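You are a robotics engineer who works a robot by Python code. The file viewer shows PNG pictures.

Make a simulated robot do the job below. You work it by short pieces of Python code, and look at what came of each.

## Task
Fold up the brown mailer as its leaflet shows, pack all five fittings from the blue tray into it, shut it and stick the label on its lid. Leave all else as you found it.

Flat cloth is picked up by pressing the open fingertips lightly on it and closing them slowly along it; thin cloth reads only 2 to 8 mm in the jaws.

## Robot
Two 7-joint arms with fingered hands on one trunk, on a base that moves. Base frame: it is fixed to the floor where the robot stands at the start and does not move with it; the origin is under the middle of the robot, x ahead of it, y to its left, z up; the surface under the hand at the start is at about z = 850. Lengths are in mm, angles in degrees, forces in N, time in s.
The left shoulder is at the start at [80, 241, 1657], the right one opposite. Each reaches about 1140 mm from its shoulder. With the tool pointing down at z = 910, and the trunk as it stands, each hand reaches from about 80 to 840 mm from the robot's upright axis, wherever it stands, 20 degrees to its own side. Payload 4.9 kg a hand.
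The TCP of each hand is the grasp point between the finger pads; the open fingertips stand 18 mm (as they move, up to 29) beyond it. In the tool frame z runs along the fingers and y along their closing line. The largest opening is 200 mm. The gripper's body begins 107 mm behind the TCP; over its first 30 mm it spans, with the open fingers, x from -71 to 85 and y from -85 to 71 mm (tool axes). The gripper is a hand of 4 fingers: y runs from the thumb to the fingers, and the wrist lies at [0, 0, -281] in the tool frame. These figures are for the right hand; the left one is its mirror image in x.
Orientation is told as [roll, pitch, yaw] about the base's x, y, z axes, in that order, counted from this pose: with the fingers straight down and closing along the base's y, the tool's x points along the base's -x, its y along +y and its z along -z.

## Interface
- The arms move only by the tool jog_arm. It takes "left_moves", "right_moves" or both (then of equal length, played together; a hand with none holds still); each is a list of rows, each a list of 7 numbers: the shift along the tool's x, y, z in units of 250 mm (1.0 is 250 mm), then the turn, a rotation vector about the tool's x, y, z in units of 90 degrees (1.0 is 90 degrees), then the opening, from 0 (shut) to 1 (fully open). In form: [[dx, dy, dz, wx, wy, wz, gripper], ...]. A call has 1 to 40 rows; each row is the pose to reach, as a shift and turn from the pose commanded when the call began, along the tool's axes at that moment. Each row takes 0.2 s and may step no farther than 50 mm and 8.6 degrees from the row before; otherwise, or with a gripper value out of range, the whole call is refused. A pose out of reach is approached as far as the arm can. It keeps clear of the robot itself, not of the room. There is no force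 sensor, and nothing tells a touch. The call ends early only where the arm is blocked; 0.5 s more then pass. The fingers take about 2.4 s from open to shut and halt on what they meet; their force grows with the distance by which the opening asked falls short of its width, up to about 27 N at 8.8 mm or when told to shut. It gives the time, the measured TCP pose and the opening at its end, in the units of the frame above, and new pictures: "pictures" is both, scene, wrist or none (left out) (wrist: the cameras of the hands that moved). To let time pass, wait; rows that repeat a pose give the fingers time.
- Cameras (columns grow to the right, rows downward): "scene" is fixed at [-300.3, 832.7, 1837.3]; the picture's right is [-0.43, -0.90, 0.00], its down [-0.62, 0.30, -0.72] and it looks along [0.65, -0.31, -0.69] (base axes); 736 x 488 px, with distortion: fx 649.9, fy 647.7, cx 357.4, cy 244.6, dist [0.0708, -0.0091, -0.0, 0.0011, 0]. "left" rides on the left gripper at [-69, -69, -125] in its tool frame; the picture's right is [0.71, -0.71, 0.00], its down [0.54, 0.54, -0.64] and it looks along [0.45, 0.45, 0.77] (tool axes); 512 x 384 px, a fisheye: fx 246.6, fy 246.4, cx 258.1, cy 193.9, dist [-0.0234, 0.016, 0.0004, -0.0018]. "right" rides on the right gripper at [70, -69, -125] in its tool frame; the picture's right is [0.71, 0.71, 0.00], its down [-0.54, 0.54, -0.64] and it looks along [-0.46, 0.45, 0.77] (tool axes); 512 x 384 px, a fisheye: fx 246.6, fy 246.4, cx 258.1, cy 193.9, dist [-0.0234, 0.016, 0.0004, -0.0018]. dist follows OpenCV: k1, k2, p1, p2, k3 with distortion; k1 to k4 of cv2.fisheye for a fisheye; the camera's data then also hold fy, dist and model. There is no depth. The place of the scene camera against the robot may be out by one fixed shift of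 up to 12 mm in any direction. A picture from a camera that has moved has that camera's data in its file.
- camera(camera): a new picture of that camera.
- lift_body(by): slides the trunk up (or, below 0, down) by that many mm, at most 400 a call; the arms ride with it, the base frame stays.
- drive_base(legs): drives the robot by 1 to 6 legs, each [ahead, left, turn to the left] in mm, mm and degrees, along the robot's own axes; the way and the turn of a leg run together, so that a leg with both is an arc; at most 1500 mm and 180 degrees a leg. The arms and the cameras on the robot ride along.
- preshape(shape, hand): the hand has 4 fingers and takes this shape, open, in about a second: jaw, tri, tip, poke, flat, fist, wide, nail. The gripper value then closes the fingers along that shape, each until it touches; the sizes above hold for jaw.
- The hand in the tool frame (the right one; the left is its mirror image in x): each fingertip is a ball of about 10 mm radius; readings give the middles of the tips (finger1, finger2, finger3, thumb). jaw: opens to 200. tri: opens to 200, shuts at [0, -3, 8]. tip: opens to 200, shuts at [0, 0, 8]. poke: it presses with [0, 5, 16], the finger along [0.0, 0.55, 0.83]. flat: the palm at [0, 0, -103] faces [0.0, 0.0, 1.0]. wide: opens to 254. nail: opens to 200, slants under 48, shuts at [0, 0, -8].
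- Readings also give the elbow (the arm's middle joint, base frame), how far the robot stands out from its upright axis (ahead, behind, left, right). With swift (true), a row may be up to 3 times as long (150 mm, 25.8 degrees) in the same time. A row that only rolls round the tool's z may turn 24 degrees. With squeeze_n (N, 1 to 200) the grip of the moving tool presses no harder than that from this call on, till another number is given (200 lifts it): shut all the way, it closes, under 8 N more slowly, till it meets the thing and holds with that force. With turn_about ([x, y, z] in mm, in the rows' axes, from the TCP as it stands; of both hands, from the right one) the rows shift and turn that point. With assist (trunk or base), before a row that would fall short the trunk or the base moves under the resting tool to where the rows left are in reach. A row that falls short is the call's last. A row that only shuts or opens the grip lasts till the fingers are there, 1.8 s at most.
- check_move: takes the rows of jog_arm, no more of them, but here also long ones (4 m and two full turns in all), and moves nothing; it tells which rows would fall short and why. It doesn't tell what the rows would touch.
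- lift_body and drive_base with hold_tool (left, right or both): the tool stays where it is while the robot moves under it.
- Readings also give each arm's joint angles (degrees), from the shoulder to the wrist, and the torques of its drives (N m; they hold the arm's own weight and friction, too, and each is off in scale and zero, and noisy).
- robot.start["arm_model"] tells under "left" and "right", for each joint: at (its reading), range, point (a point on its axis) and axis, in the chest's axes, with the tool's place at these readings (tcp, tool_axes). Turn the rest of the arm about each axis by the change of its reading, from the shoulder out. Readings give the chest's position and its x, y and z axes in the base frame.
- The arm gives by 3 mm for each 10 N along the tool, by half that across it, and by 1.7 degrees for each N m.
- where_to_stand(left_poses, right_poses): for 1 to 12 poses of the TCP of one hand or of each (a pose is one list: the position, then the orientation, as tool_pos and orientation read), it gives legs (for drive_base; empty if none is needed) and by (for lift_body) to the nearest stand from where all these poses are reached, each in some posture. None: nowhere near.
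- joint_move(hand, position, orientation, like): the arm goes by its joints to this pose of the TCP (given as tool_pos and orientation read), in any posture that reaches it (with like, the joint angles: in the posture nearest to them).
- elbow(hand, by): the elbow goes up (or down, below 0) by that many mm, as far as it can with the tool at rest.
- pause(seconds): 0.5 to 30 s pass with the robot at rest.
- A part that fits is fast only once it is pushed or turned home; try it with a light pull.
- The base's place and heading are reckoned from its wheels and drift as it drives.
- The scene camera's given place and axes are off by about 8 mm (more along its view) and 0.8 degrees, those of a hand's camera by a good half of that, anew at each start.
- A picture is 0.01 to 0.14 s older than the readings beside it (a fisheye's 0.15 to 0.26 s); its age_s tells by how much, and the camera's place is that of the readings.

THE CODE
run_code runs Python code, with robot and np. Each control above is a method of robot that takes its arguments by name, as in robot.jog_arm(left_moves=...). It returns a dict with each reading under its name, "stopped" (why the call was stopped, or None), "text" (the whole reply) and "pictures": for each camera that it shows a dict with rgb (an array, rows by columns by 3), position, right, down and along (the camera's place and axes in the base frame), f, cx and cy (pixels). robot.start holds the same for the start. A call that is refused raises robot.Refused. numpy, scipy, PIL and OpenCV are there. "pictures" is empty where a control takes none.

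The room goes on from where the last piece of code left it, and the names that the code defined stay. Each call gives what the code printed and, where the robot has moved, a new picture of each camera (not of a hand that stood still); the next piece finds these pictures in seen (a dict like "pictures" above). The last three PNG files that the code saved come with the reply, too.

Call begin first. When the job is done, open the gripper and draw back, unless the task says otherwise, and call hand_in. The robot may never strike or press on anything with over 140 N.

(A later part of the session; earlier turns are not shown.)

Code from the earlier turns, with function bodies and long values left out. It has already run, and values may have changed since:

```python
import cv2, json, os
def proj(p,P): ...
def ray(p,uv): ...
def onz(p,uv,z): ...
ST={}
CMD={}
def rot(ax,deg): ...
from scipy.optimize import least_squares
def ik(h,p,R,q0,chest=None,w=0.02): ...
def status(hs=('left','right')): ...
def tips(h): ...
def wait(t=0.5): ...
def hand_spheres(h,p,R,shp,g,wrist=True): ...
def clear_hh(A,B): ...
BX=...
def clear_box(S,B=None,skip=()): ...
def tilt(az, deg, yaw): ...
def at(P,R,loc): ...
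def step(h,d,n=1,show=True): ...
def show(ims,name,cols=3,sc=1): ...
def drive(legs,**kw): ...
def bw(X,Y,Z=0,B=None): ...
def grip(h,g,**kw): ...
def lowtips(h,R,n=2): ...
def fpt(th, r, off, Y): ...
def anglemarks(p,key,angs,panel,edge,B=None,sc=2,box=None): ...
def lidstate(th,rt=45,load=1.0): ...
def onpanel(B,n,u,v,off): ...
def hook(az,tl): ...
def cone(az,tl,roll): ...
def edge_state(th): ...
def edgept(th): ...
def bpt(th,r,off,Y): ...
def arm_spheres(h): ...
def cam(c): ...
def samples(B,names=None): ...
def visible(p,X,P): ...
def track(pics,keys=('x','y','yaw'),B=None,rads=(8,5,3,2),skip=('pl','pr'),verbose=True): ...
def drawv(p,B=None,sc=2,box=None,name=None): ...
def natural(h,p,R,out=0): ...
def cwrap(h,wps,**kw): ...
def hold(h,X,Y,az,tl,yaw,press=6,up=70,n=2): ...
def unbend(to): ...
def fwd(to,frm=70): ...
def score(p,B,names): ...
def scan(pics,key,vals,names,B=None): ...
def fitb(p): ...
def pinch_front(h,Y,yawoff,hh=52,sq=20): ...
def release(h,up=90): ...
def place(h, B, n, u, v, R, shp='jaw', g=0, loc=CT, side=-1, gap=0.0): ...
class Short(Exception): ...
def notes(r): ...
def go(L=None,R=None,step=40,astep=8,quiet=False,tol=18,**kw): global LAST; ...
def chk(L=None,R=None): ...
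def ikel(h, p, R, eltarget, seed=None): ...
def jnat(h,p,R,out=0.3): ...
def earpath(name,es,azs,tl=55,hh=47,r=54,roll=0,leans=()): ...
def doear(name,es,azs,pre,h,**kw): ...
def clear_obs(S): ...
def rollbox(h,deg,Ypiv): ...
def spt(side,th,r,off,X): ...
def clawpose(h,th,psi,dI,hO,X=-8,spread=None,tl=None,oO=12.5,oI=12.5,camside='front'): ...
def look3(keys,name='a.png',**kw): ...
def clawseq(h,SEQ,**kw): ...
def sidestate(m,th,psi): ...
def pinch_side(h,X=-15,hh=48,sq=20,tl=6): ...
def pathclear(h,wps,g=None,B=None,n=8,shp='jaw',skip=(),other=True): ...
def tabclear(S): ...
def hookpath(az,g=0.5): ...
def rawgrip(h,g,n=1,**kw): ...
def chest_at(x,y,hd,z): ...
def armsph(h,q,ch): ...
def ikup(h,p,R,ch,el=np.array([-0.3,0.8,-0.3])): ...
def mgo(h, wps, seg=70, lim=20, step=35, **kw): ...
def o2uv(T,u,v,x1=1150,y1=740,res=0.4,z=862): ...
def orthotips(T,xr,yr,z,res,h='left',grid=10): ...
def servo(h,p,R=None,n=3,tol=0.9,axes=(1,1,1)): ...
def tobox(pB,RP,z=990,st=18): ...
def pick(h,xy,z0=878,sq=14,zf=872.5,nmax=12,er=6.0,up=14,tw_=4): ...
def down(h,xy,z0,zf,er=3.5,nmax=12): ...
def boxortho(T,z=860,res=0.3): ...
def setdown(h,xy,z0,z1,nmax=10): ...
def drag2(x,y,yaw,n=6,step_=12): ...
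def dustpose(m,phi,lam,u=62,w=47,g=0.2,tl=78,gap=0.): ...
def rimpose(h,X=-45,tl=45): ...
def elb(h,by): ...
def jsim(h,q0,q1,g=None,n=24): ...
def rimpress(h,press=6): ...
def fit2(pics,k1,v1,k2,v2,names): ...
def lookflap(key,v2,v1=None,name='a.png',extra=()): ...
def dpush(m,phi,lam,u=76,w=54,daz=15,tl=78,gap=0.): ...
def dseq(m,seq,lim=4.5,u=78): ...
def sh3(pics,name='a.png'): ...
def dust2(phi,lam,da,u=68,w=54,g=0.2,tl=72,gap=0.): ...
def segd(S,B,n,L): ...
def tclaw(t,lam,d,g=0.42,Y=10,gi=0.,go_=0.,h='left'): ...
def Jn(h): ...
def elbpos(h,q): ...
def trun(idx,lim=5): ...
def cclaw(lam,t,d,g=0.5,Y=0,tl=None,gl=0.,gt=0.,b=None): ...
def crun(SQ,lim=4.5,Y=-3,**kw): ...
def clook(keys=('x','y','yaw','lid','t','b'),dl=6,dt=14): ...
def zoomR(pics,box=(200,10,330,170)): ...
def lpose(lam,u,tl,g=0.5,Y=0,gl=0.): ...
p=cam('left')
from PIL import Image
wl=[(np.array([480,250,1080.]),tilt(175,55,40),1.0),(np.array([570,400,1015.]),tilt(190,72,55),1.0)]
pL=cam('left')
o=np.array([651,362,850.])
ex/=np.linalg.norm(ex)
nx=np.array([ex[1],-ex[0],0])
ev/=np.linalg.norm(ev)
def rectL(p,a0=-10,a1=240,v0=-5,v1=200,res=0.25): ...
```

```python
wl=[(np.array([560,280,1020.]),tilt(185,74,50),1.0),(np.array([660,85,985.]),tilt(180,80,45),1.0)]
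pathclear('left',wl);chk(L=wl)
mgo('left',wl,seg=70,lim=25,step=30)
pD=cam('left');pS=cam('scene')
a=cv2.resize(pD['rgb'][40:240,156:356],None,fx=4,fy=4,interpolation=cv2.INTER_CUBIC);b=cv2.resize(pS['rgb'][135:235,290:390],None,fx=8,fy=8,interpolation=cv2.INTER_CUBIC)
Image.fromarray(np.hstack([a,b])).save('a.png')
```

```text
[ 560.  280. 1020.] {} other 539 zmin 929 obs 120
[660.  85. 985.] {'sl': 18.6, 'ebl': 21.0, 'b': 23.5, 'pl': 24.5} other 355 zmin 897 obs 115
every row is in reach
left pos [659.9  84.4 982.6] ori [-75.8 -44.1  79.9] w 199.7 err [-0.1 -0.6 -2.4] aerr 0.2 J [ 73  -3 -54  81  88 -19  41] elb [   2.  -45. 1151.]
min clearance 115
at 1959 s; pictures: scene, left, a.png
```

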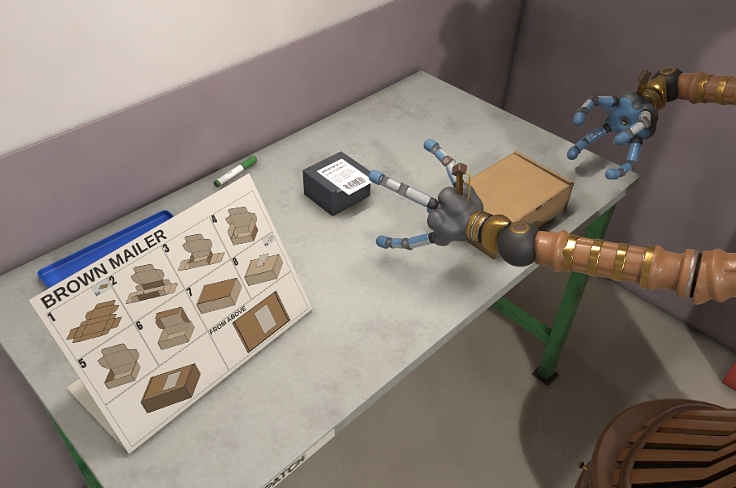

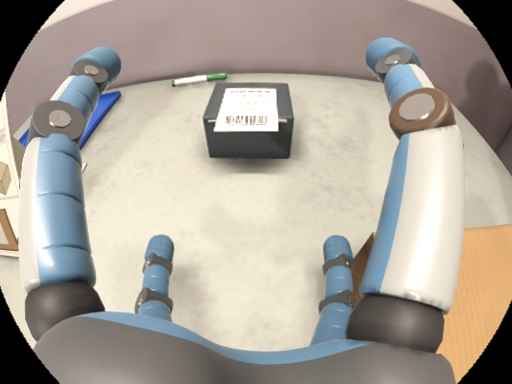

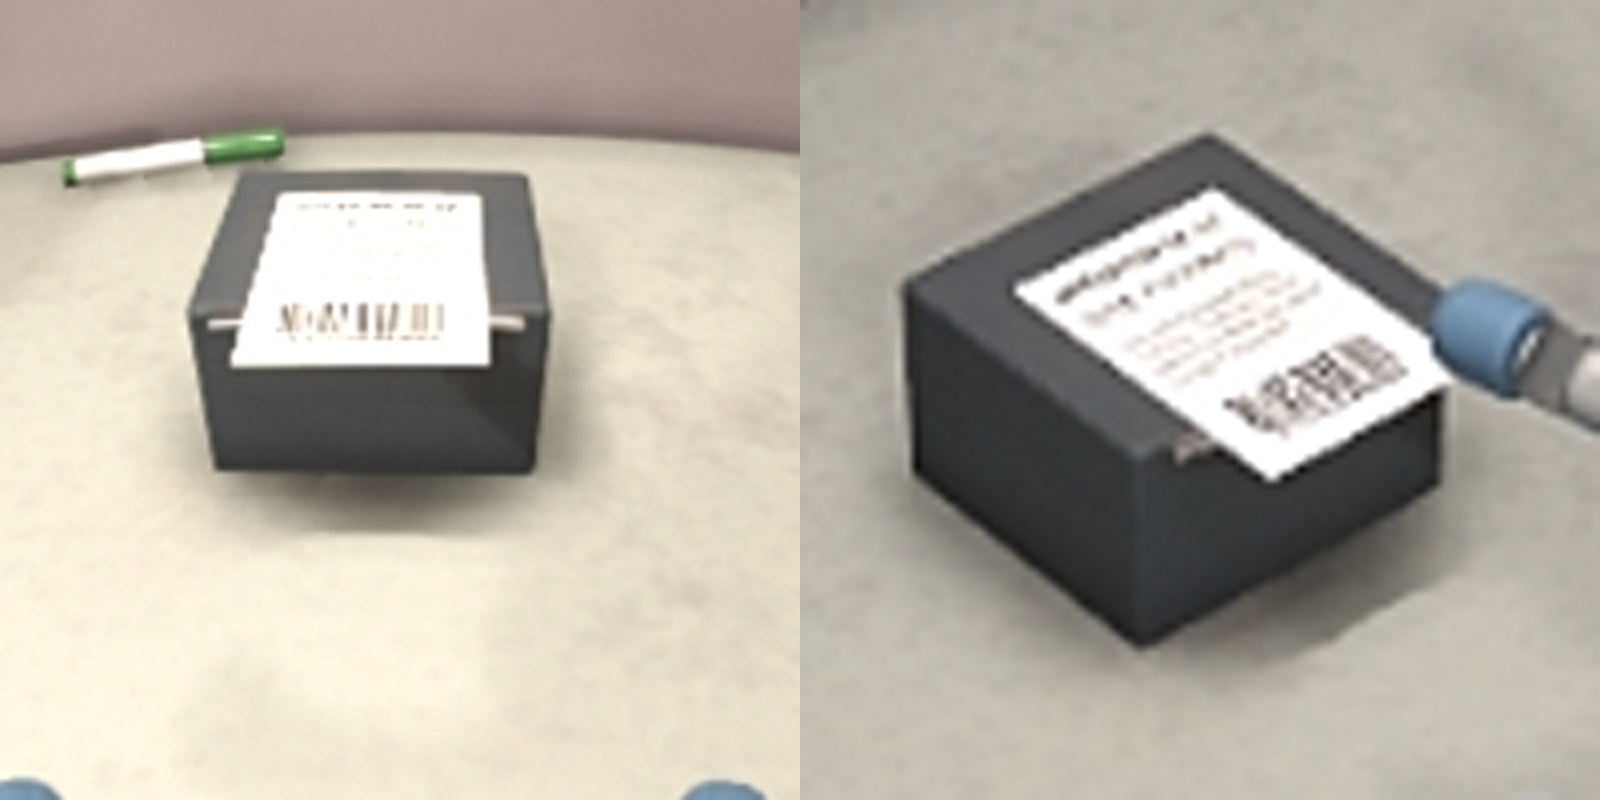

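```python
mgo('right',[(np.array([440,-420,1050.]),tilt(-100,50,-135),0.0)],seg=70,lim=15,step=30)
go(L=[(np.array([600,79,1000.]),tilt(180,78,45),0.35)],step=25);grip('left',0.35)
drive([[125,0,0]])
status()
pA=cam('left')
go(L=[(np.array([750,79,945.]),tilt(180,78,45),0.35)],step=20)
pB=cam('left')
a=cv2.resize(pA['rgb'][20:220,156:356],None,fx=4,fy=4,interpolation=cv2.INTER_CUBIC);b=cv2.resize(pB['rgb'][20:220,156:356],None,fx=4,fy=4,interpolation=cv2.INTER_CUBIC)
Image.fromarray(np.hstack([a,b])).save('a.png')
```

```text
right pos [ 439.1 -414.2 1049.2] ori [ -33.8   38.9 -147.3] w 69.5 err [-0.9  5.8 -0.8] aerr 0.5 J [  72   -3  -55  109   49 -106   43] elb [   9. -509. 1153.]
min clearance 506
left pos [601.   78.2 997. ] ori [-73.6 -43.8  78.7] w 151.0 err [ 1.  -0.8 -3. ] aerr 0.3 J [ 78 -16 -45  92  71 -32  47] elb [ -19. -133. 1160.]
left width 69.4
None
base [  21. -277.    0.] 0.5
left pos [724.3  77.8 995.9] ori [-73.4 -43.8  78.5] w 70.2 err [0. 0. 0.] aerr 0.0 J [ 78 -16 -45  92  71 -32  47] elb [ 106. -131. 1162.]
right pos [ 562.2 -415.2 1048.7] ori [ -34.    38.9 -147.1] w 0.0 err [0. 0. 0.] aerr 0.0 J [  72   -3  -55  109   50 -106   43] elb [ 134. -508. 1147.]
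left pos [749.4  77.2 947.2] ori [-73.4 -43.8  78.6] w 70.2 err [-0.6 -1.8  2.2] aerr 0.3 J [ 78  -9 -52  80  87 -24  35] elb [ 120.  -83. 1150.]
at 1968 s; pictures: scene, right, left, a.png
```

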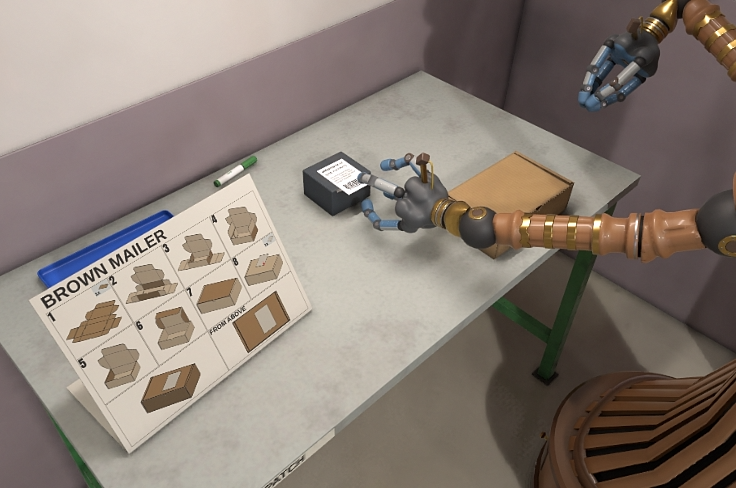

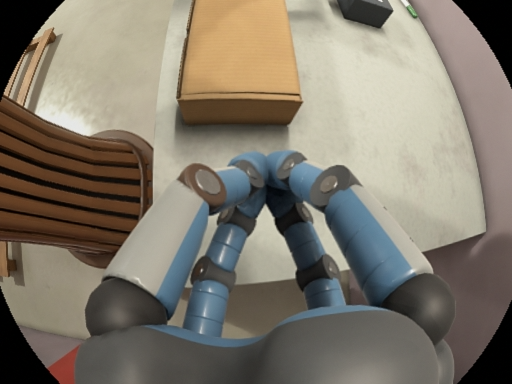

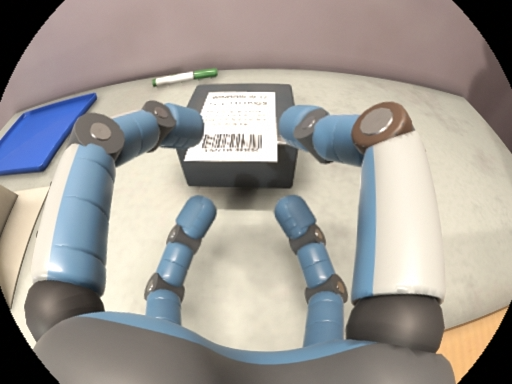

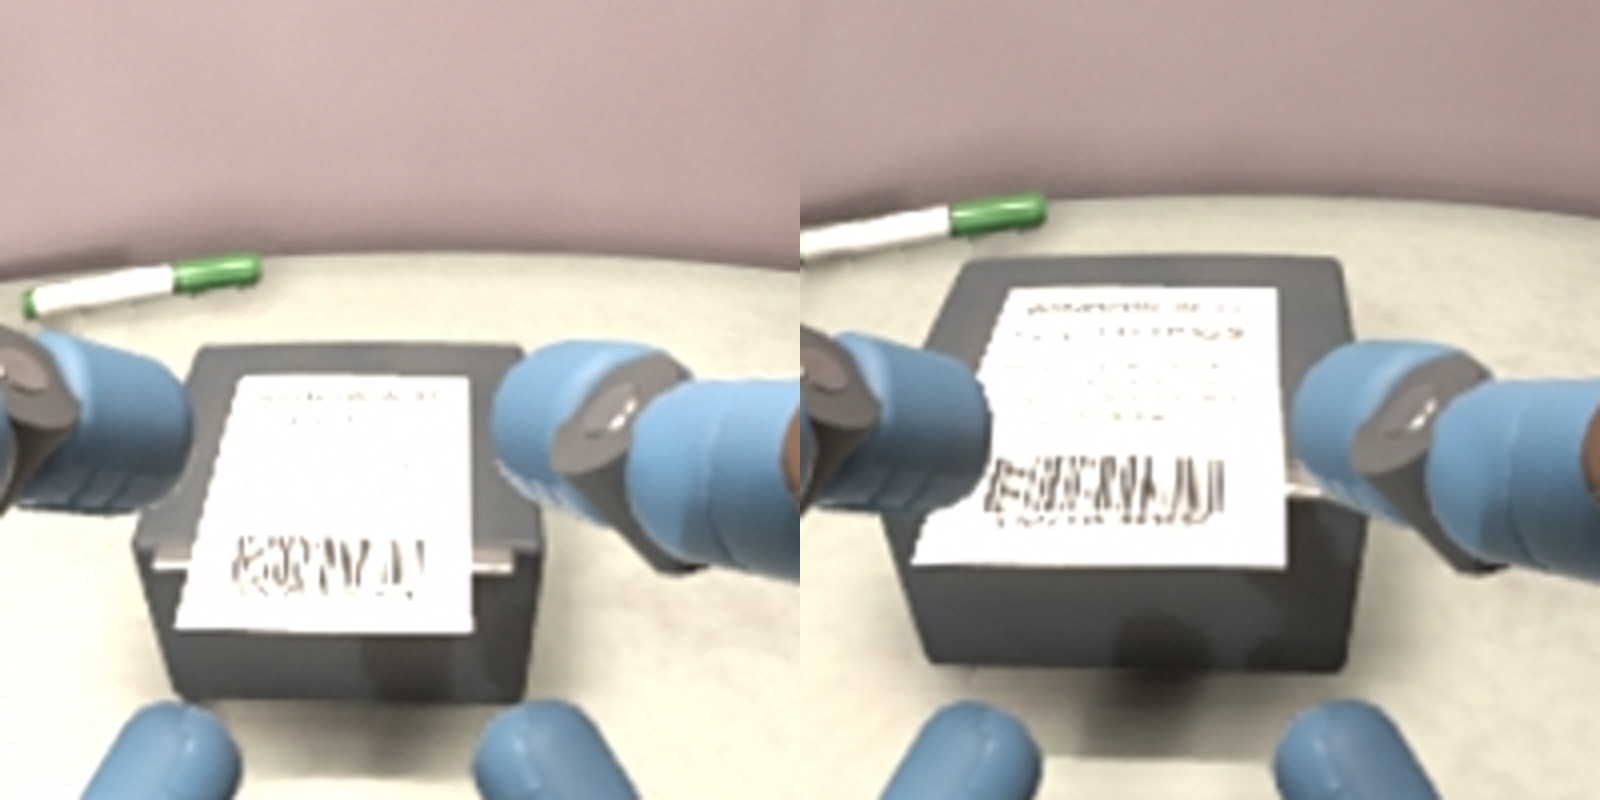

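```python
wait(0.5);pB=cam('left')
go(L=[(np.array([735,135,990.]),tilt(180,78,45),0.8)],step=20);grip('left',0.8);wait(0.5);pC=cam('left')
go(L=[(np.array([735,35,1005.]),tilt(180,78,45),0.8)],step=20);wait(0.5);pE=cam('left')
go(L=[(np.array([735,85,990.]),tilt(180,78,45),0.8)],step=20)
def labcorners(p,guess,r=7):
    # subpixel corners of the white label by fitting its four edges
    g=cv2.cvtColor(p['rgb'],cv2.COLOR_RGB2GRAY).astype(np.float32);pts=[]
    for i in range(4):
        a,b=guess[i],guess[(i+1)%4];P=a+(b-a)*np.linspace(.06,.94,24)[:,None];uv=np.array(proj(p,P));c=np.array(proj(p,np.mean(guess,0)[None])).ravel()
        for k in range(1,23):
            d=uv[k+1]-uv[k-1];n=np.array([d[1],-d[0]])/np.linalg.norm(d);n*=np.sign(n@(uv[k]-c));s=np.arange(-r,r+.01,.25)
            q=(uv[k]+s[:,None]*n).astype(np.float32);v=cv2.remap(g,q[None,:,0],q[None,:,1],cv2.INTER_LINEAR)[0]
            hi=v[:12].max();lo=v[-8:].min()
            if hi<215 or hi-lo<55: continue
            th=(hi+lo)/2;j=np.where(v>th)[0][-1]
            if j>=len(s)-1: continue
            pts.append((i,uv[k]+n*(s[j]+.25*(v[j]-th)/(v[j]-v[j+1]))))
    return pts
def labrect(x):
    cx,cy,cz,yw,pt,rl,L,W=x;R=rot([0,0,1],yw)@rot([0,1,0],pt)@rot([1,0,0],rl)
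    return np.array([cx,cy,cz])+np.array([[-L/2,W/2,0],[-L/2,-W/2,0],[L/2,-W/2,0],[L/2,W/2,0]])@R.T
def labfit(pics,x0,free,rs=(9,5,3)):
    x=np.array(x0,float)
    for r in rs:
        O=[(p,i,ray(p,uv)) for p in pics for i,uv in labcorners(p,labrect(x),r)]
        def f(z):
            y=x.copy();y[free]=z;C=labrect(y);o=[]
            for p,i,d in O:
                n=np.cross(C[i]-p['position'],C[(i+1)%4]-p['position']);o.append(d@n/np.linalg.norm(n)*246)
            return o
        s=least_squares(f,x[free],loss='soft_l1',f_scale=0.4);x[free]=s.x
    print(x.round(1),len(O),np.median(np.abs(s.fun)).round(2));return x
XL=labfit([pA,pB,pC,pE],[858,82,922,-2,0,0,118,78],[0,1,2,3,4,6,7])
print(labrect(XL).round(1))
ims=[]
for p in(pB,pC,pE):
    im=cv2.resize(p['rgb'],None,fx=1.2,fy=1.2)
    for uv in proj(p,labrect(XL)): cv2.circle(im,tuple(((np.array(uv)+.5)*1.2).astype(int).tolist()),2,(255,0,0),-1)
    ims.append(im)
show(ims,'a.png',3)
```

```text
left pos [734.3 135.4 990.2] ori [-73.2 -43.7  78.4] w 123.4 err [-0.7  0.4  0.2] aerr 0.2 J [ 78  -9 -45  88  75 -32  48] elb [ 117.  -79. 1153.]
left width 158.5
left pos [ 734.5   36.3 1006.2] ori [-73.2 -43.7  78.5] w 158.6 err [-0.5  1.3  1.2] aerr 0.3 J [ 77 -18 -48  94  67 -28  50] elb [  99. -150. 1164.]
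left pos [735.2  86.  991.3] ori [-73.4 -43.8  78.5] w 158.6 err [0.2 1.  1.3] aerr 0.2 J [ 77 -13 -46  90  73 -30  47] elb [ 107. -114. 1158.]
[849.6  89.5 925.5  -2.   -1.    0.  114.3  77.6] 336 0.19
[[793.8 130.3 924.6]
 [791.1  52.7 924.6]
 [905.4  48.7 926.5]
 [908.1 126.3 926.5]]
at 1974 s; pictures: scene, left, a.png
```

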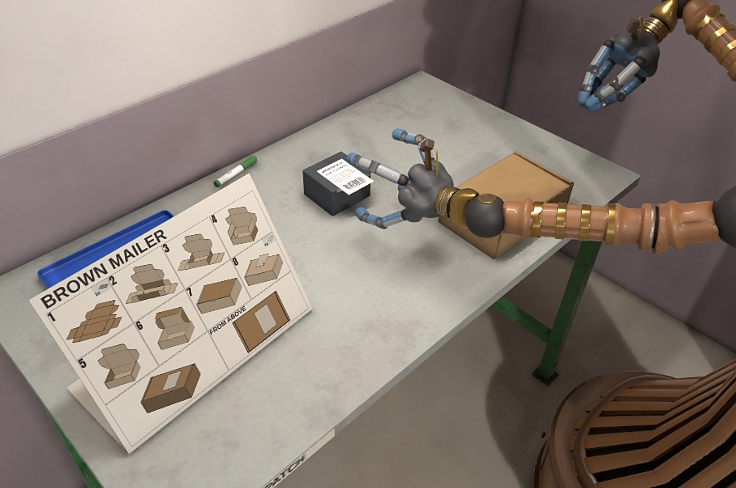

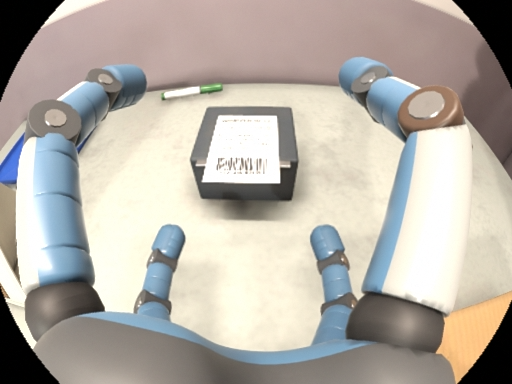

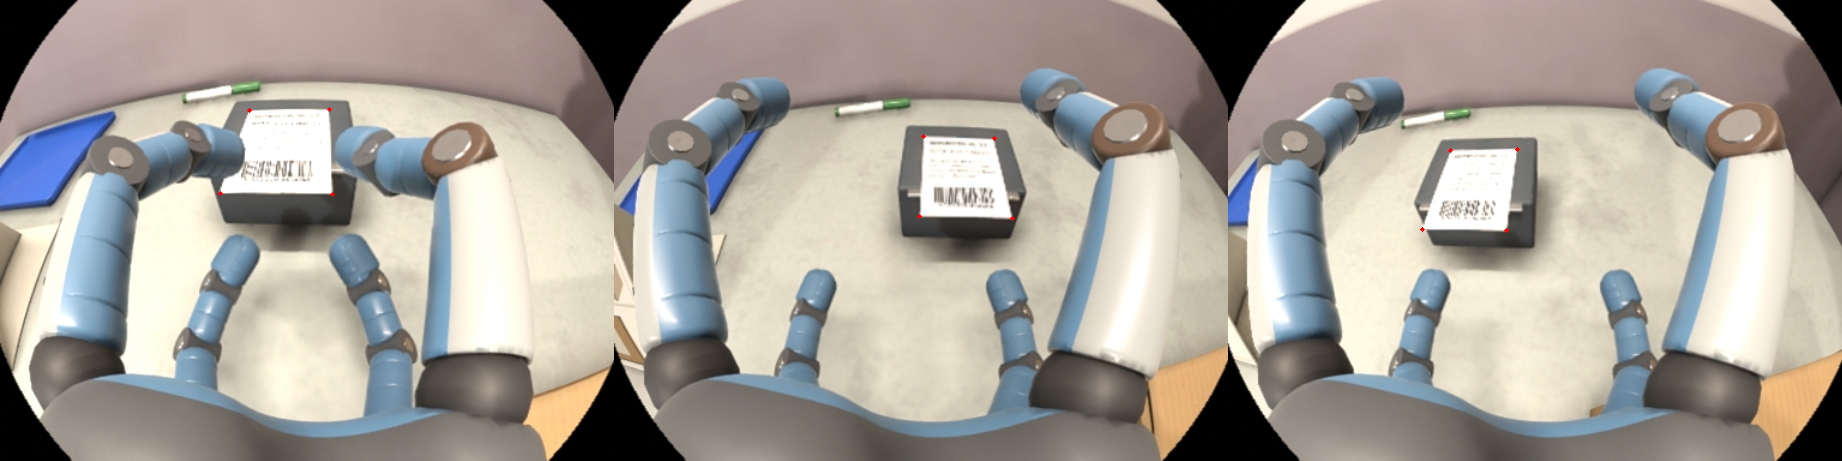

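```python
p=cam('left')
for uv in[(285,167),(285,160),(200,167),(279,183),(205,182),(293,199),(201,197)]: print(uv,np.round(onz(p,np.array(uv,float),924.6 if uv[1]<190 else 850),1))
def pinchlab(inset=12,tl=79,dz=0,back=0):
    R=tilt(180+XL[3],tl,45+XL[3]);C=labrect(XL);ex=rot([0,0,1],XL[3])@[1,0,0]
    return at(C[:2].mean(0)+ex*(inset-back)+[0,0,dz],R,[0,0,8]),R
P,R=pinchlab();S=hand_spheres('left',P,R,'jaw',0.16);print(P.round(1),'zmin',(S[:,2]-S[:,3]).min().round(1),clear_box(S))
P0,_=pinchlab(back=35)
chk(L=[(P0+[-10,0,25],R,0.16),(P0,R,0.16),(P,R,0.16)])
grip('left',0.16)
mgo('left',[(P0+[-10,0,25],R,0.16),(P0,R,0.16)],seg=60,lim=5,step=15);servo('left',P0);wait(0.5)
p=cam('left');XL2=labfit([p],XL,[0,1,3],rs=(5,3))
im=cv2.resize(p['rgb'][60:260,156:356],None,fx=4,fy=4,interpolation=cv2.INTER_CUBIC)
for col,PP in(((255,0,0),labrect(XL)),((0,255,0),tips('left'))):
    for uv in proj(p,PP): cv2.circle(im,tuple(((np.array(uv)+.5-[156,60])*4).astype(int).tolist()),4,col,-1)
b=cv2.resize(cam('scene')['rgb'][135:235,310:410],None,fx=8,fy=8,interpolation=cv2.INTER_CUBIC)
Image.fromarray(np.hstack([im,b])).save('a.png')
```

```text
(285, 167) [813.7  47.5 924.6]
(285, 160) [824.1  46.7 924.6]
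(200, 167) [815.1 137.4 924.6]
(279, 183) [791.8  55.1 924.6]
(205, 182) [794.  129.  924.6]
(293, 199) [827.   29.9 850. ]
(201, 197) [831.3 152.6 850. ]
[796.6  91.3 926.1] zmin 877.1 {}
every row is in reach
left width 31.5
left pos [762.7  93.5 927.9] ori [-74.4 -44.   77. ] w 31.3 err [1.  1.  1.8] aerr 0.2 J [ 76  -2 -54  73 102 -24  25] elb [ 133.  -31. 1152.]
min clearance 22
[852.7  89.1 925.5  -1.7  -1.    0.  114.3  77.6] 63 0.39
at 1981 s; pictures: scene, left, a.png
```

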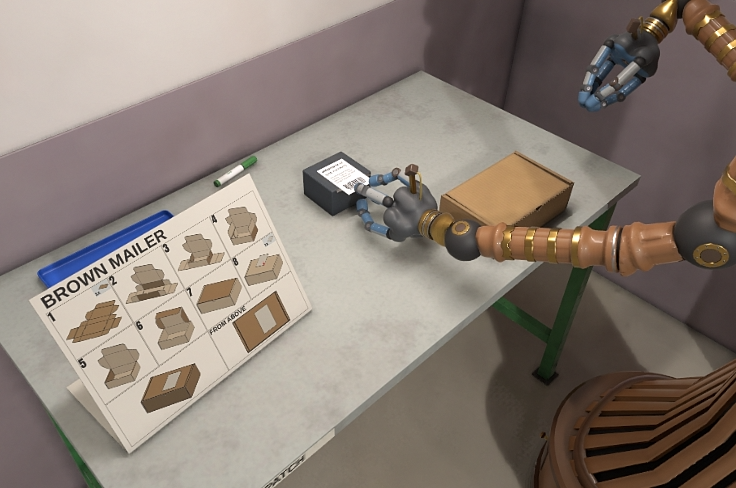

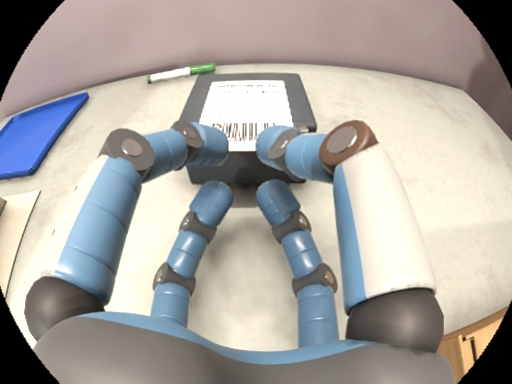

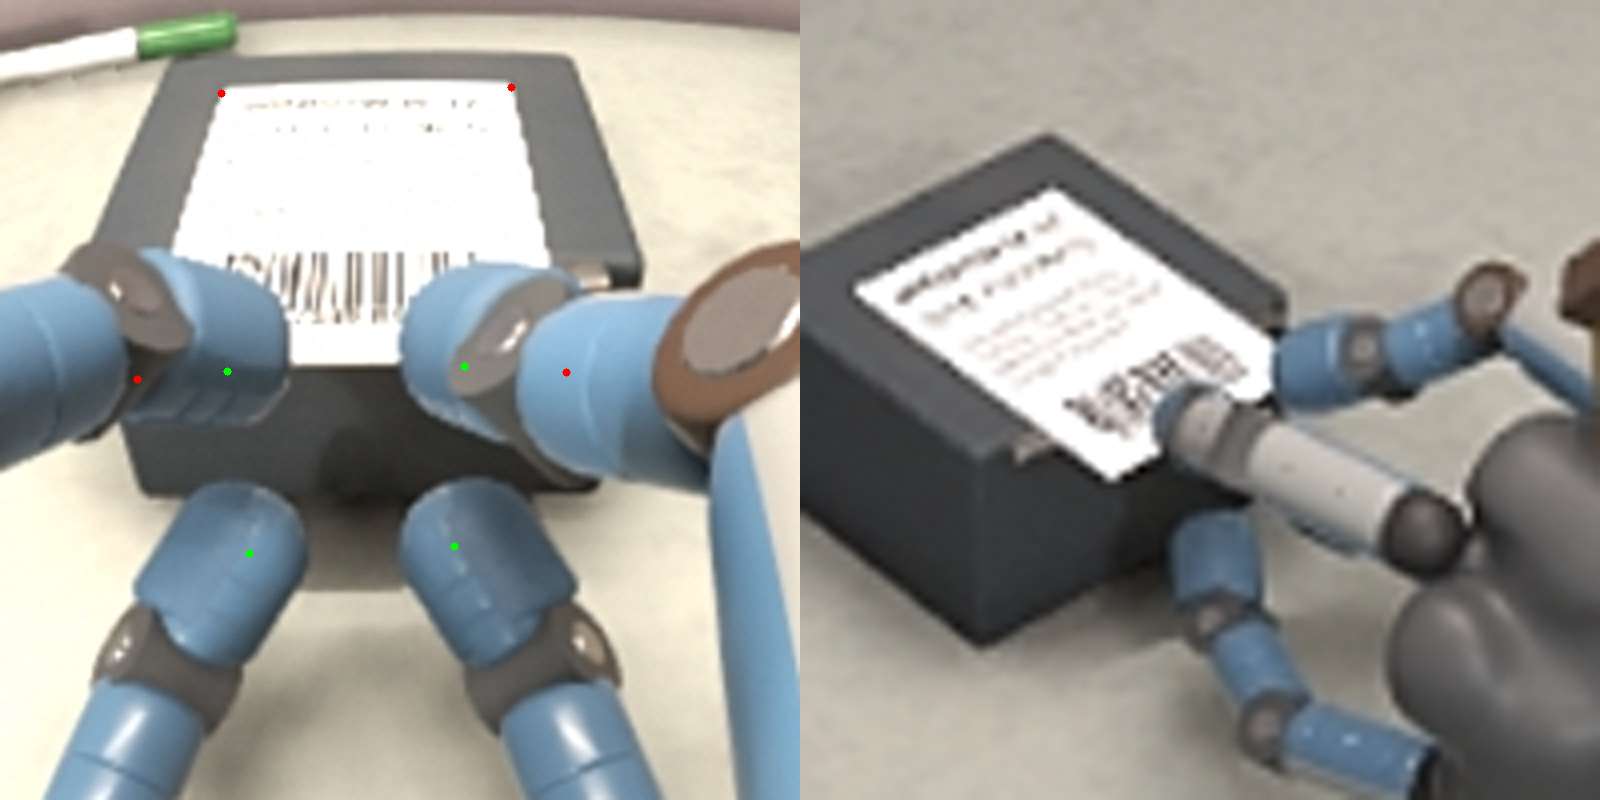

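```python
XL[0]+=0.7;XL[2]+=0.5
P,R=pinchlab(inset=11)
go(L=[(P,R,0.16)],step=7);servo('left',P);print(P.round(1),tips('left').round(1))
grip('left',0,squeeze_n=12);wait(0.5);status(['left']);print(tips('left').round(1),ST['left_fingertips'])
def lablook(name='a.png',sb=(310,135)):
    p=cam('left');im=cv2.resize(p['rgb'][40:240,146:346],None,fx=4,fy=4,interpolation=cv2.INTER_CUBIC);s=cam('scene')
    b=cv2.resize(s['rgb'][sb[1]:sb[1]+100,sb[0]:sb[0]+100],None,fx=8,fy=8,interpolation=cv2.INTER_CUBIC)
    Image.fromarray(np.hstack([im,b])).save(name);return p,s
lablook();
```

```text
left pos [797.7  92.8 928.5] ori [-74.5 -43.8  77. ] w 31.3 err [1.3 1.5 1.9] aerr 0.2 J [ 70   6 -60  68 122 -16  15] elb [ 151.   18. 1154.]
[796.3  91.4 926.6] [[807.6 110.2 941.5]
 [800.  110.8 905.7]
 [798.9  74.8 906.7]
 [805.7  74.  942.1]]
left width 0.6
left pos [797.1  91.9 927. ] ori [-74.5 -44.   77. ] w 1.2 err [1.4 0.7 0.8] aerr 0.2 J [ 70   6 -60  68 122 -16  15] elb [ 152.   17. 1156.]
[[806.8  99.2 933.6]
 [804.2  99.1 917.6]
 [803.7  84.6 917.4]
 [805.4  84.1 932.5]] [[-11.3, -0.4, 7.9], [0.3, 10.9, 8.5], [10.7, 0.8, 8.6], [0.3, -10.3, 7.3]]
at 1986 s; pictures: scene, left, a.png
```

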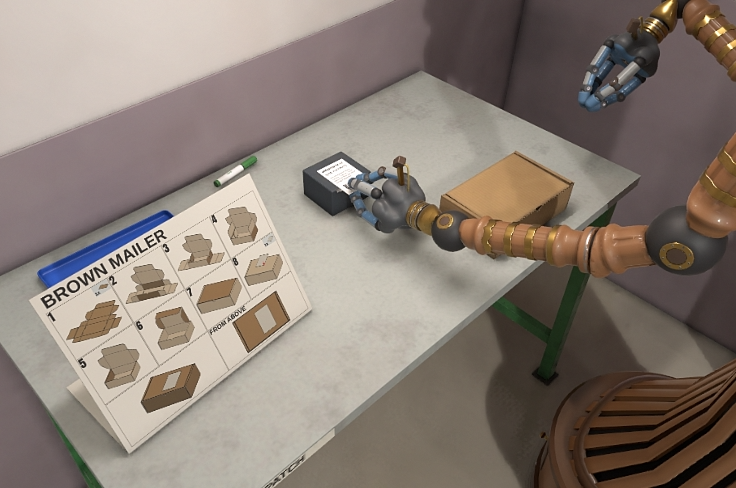

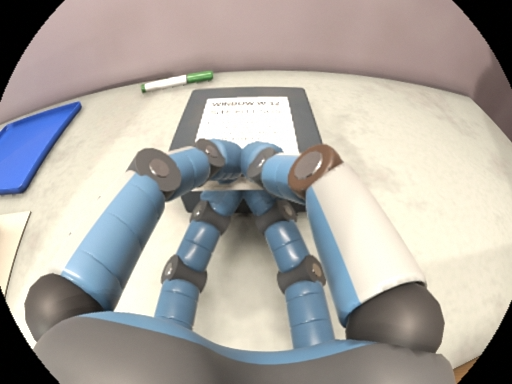

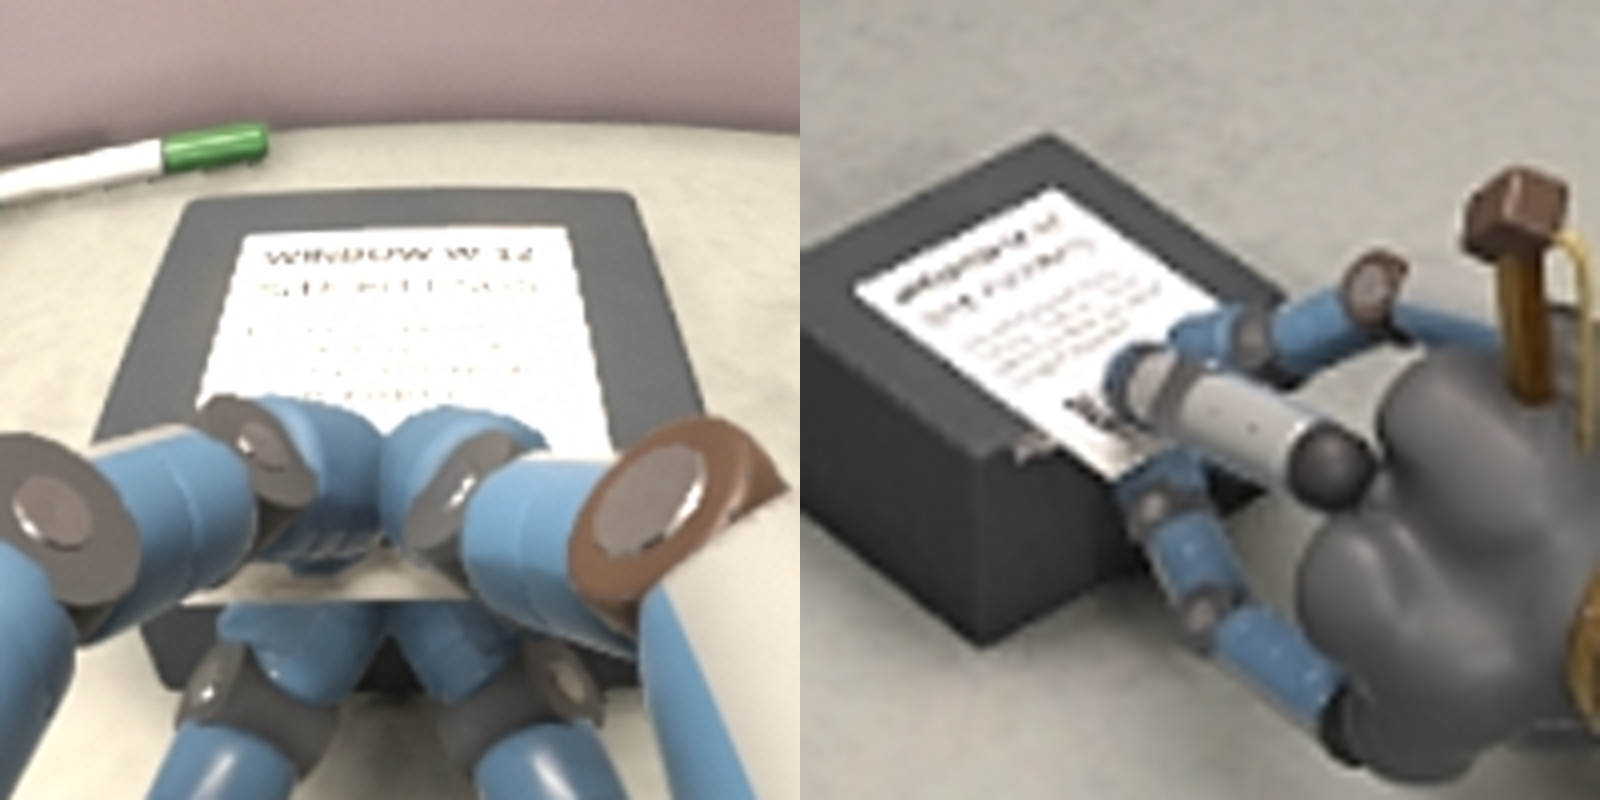

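```python
ex=rot([0,0,1],XL[3])@[1,0,0]
step('left',-ex*2+[0,0,0.4],6)
p,s=lablook()
```

```text
[793.7  91.3 926.6] err [-0.6  1.6  0.3] a 0.3 tipz [933.5 916.9 917.4 932.4] tq [-1.1  8.2  2.6 18.1  1.  -0.6  0.2]
[791.7  91.4 927. ] err [ 0.8  0.7 -0. ] a 0.3 tipz [933.6 917.  917.5 932.5] tq [-1.6  8.1  2.1 17.7  0.9 -0.8  0.2]
[789.7  91.4 927.4] err [0.  0.8 1.4] a 0.2 tipz [935.4 918.8 919.3 934.3] tq [-1.9  8.1  2.2 17.6  1.  -0.6  0.1]
[787.7  91.5 927.8] err [-0.2  0.3 -0.4] a 0.3 tipz [934.  917.4 917.9 932.9] tq [-1.8  7.2  2.1 18.2  1.  -0.6  0.1]
[785.7  91.6 928.2] err [-0.5  1.4  2.4] a 0.4 tipz [937.1 920.6 921.1 936.1] tq [-1.4  7.7  1.6 18.2  1.1 -0.6  0.1]
[783.7  91.6 928.6] err [-0.4  1.1  0.7] a 0.4 tipz [935.8 919.3 919.8 934.8] tq [-1.3  6.6  1.6 18.5  1.  -0.7  0.2]
at 1990 s; pictures: scene, left, a.png
```

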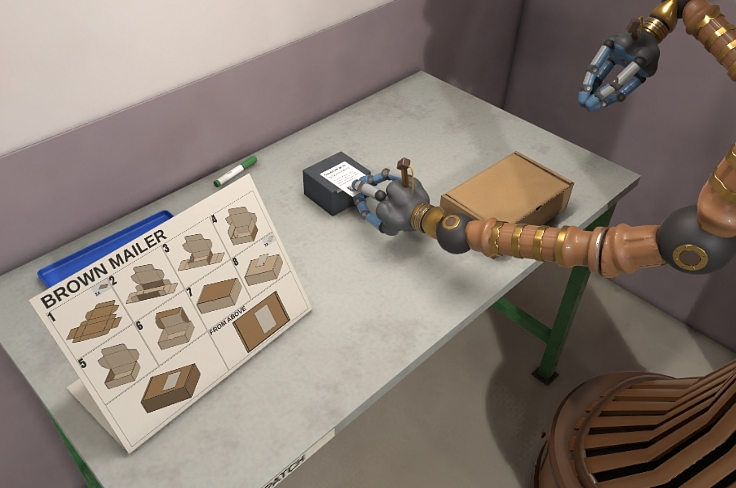

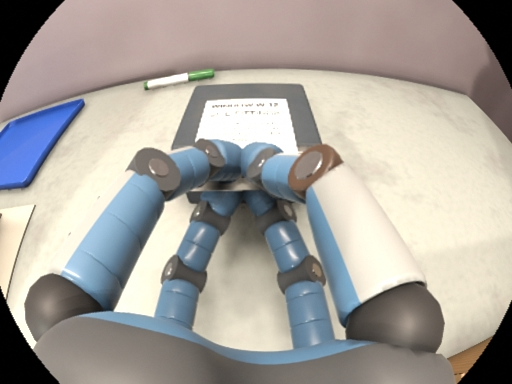

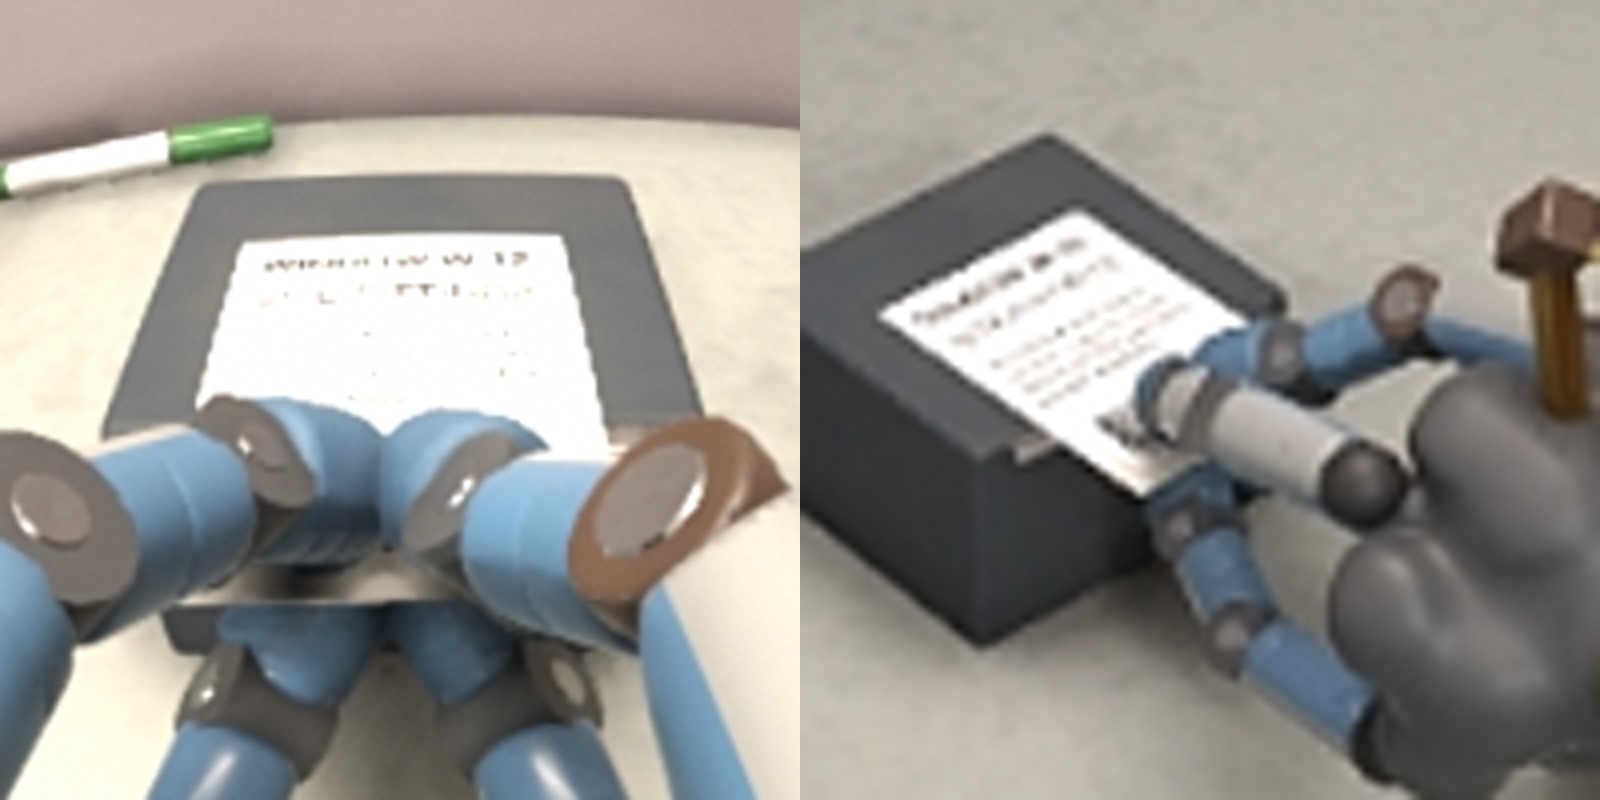

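```python
step('left',-ex*6+[0,0,1.2],5,False)
p,s=lablook('b.png')
p0,R_,_=CMD['left']
go(L=[(p0-ex*25+[0,0,20],R_,0),(p0-ex*40+[0,0,65],R_,0)],step=8)
wait(0.5);p,s=lablook(sb=(320,125))
```

```text
left pos [ 716.9   95.  1002.5] ori [-74.3 -43.8  76.8] w 1.6 err [3.2 1.  2.9] aerr 0.3 J [ 80 -15 -44  92  72 -38  45] elb [ 108. -126. 1159.]
at 1997 s; pictures: scene, left, b.png, a.png
```

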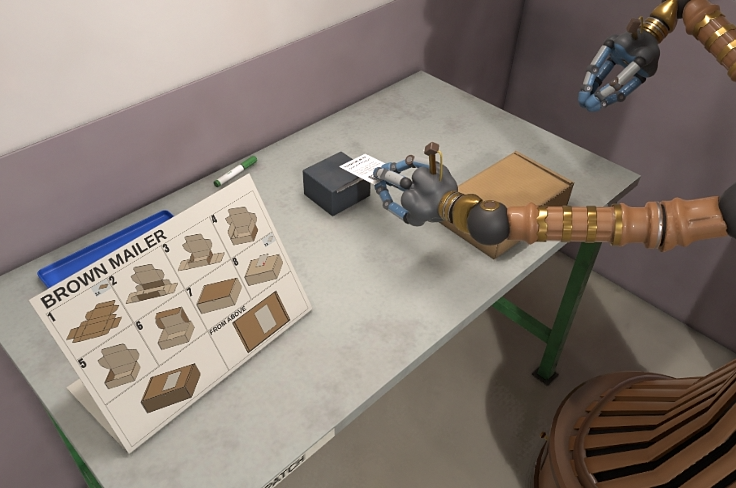

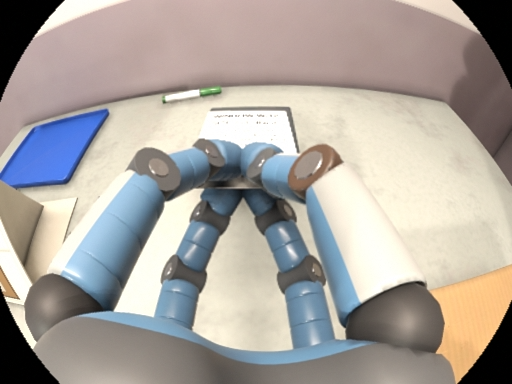

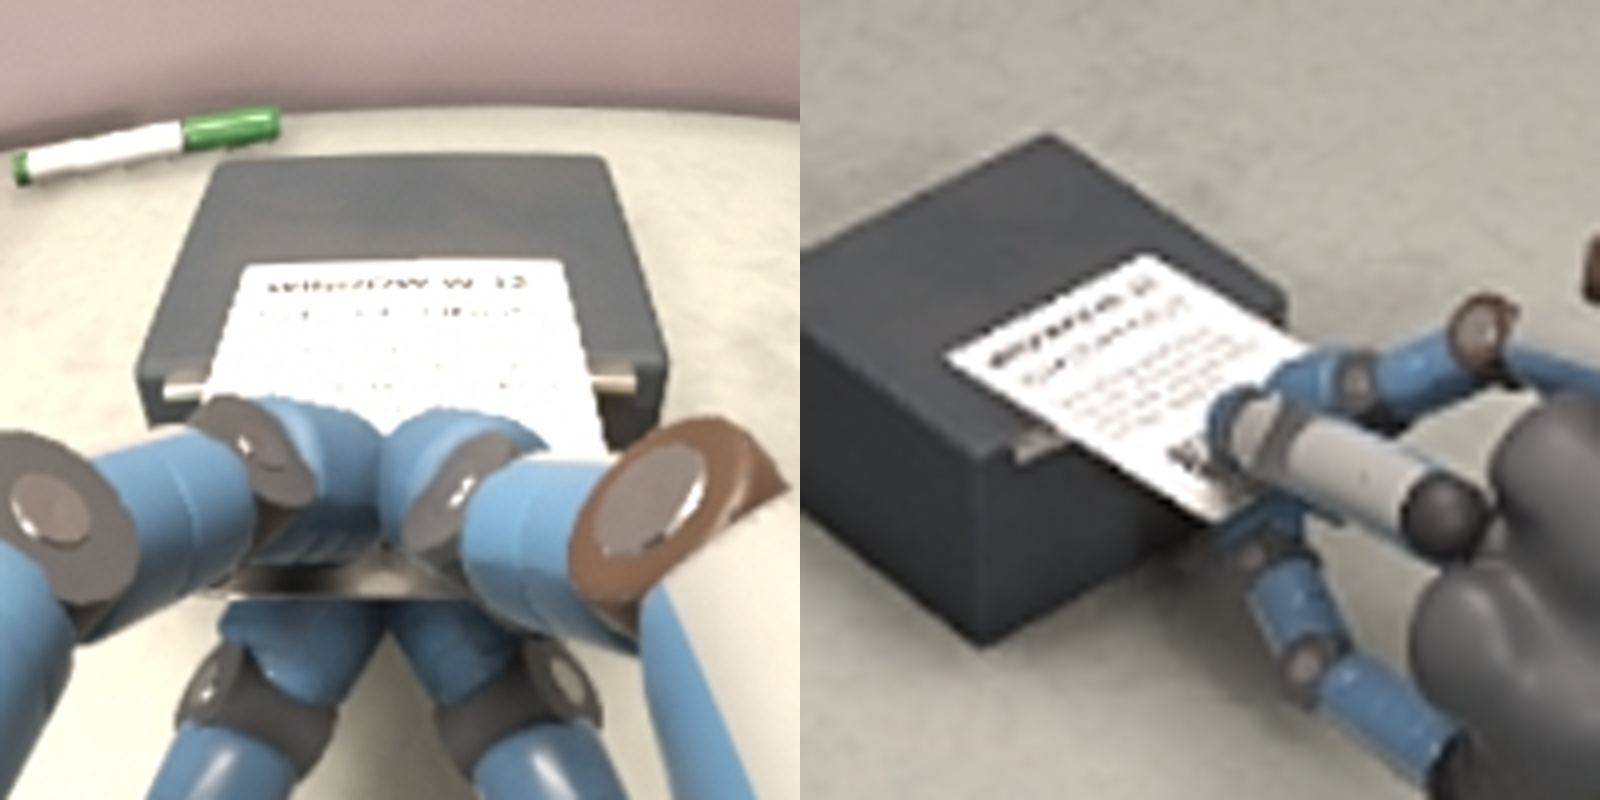

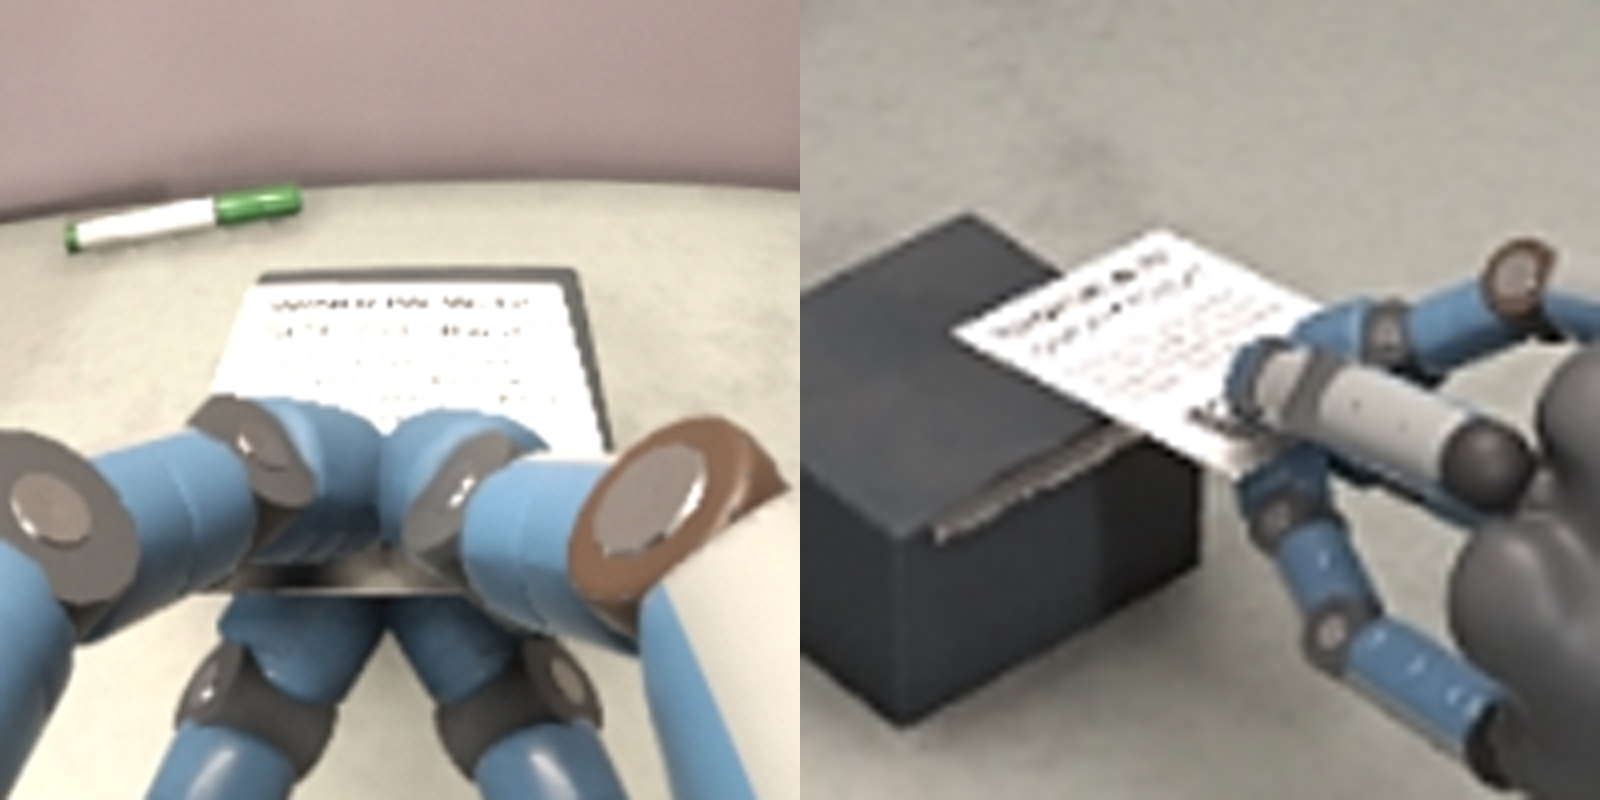

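```python
y=BX['yaw']
RL=tilt(180+y,72,45+y);PL=at(bw(-41,-21,79+32),RL,[0,0,8])
S=hand_spheres('left',PL,RL,'jaw',0.06);print(PL.round(),clear_box(S))
for az,tl in[(-110,30),(-100,40),(-90,35)]:
    RR=tilt(az+y,tl,-135+y);PR=at(bw(46,-21,79+14),RR,[0,0,8]);print(az,tl,'hh',round(clear_hh(hand_spheres('right',PR,RR,'jaw',0),S)),clear_box(hand_spheres('right',PR,RR,'jaw',0)))
    for db in[(-240,0,0),(-240,0,-100),(-200,-40,-60),(-200,-80,-60)]:
        d=np.array(db,float);print('   ',db,ik('left',PL-d,RL,Jn('left'))[0].round(),ik('right',PR-d,RR,[40,30,-55,60,70,-80,50]))
```

```text
[ 514. -169.  965.] {'lid': 2.4, 'f': 3.2, 't': 4.6}
-110 30 hh 24 {'lid': -2.2, 'b': 19.0}
    (-240, 0, 0) [ 88. -34. -62.  86.  56. -21.  40.] (array([  2.6,  47.7, -55.2,  42. ,  59.7, -54.4,  70.2]), np.float64(0.0))
    (-240, 0, -100) [ 91. -47. -59. 102.  37. -33.  49.] (array([  8.6,  48.1, -55.1,  59.1,  54.3, -66.1,  80.2]), np.float64(0.0))
    (-200, -40, -60) [ 83. -40. -52. 102.  45. -32.  49.] (array([  6.5,  43.9, -56.2,  61.1,  50.2, -63.2,  83.9]), np.float64(0.0))
    (-200, -80, -60) [ 84. -36. -52. 102.  45. -35.  52.] (array([  1.4,  46.1, -55.8,  56.6,  50.8, -60.7,  85.8]), np.float64(0.0))
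-100 40 hh 29 {'lid': -2.9, 'b': 16.5}
    (-240, 0, 0) [ 88. -34. -62.  86.  56. -21.  40.] (array([  1. ,  48.3, -48.5,  32.1,  76. , -53.8,  52.2]), np.float64(0.0))
    (-240, 0, -100) [ 91. -47. -59. 102.  37. -33.  49.] (array([  9.9,  46.9, -51.7,  54.3,  67.4, -63. ,  68.8]), np.float64(0.0))
    (-200, -40, -60) [ 83. -40. -52. 102.  45. -32.  49.] (array([  8.3,  42.5, -53.3,  57. ,  63.9, -59.2,  71.8]), np.float64(0.0))
    (-200, -80, -60) [ 84. -36. -52. 102.  45. -35.  52.] (array([  3.3,  44.4, -52.8,  53.1,  64.5, -56.6,  73.3]), np.float64(0.0))
-90 35 hh 37 {'lid': -1.8, 'b': 15.7}
    (-240, 0, 0) [ 88. -34. -62.  86.  56. -21.  40.] (array([ -8.8,  57.5, -45.8,  11.1,  80.5, -58.1,  46.2]), np.float64(6.9))
    (-240, 0, -100) [ 91. -47. -59. 102.  37. -33.  49.] (array([  4.5,  53.1, -51.4,  43.4,  71. , -68.6,  67.9]), np.float64(0.0))
    (-200, -40, -60) [ 83. -40. -52. 102.  45. -32.  49.] (array([  3.3,  48.5, -53. ,  47.5,  68.1, -64.9,  71.7]), np.float64(0.0))
    (-200, -80, -60) [ 84. -36. -52. 102.  45. -35.  52.] (array([ -2. ,  50.7, -52.2,  42.2,  69.4, -62.4,  71.9]), np.float64(0.0))
at 1997 s; pictures: none, as the robot has not moved
```

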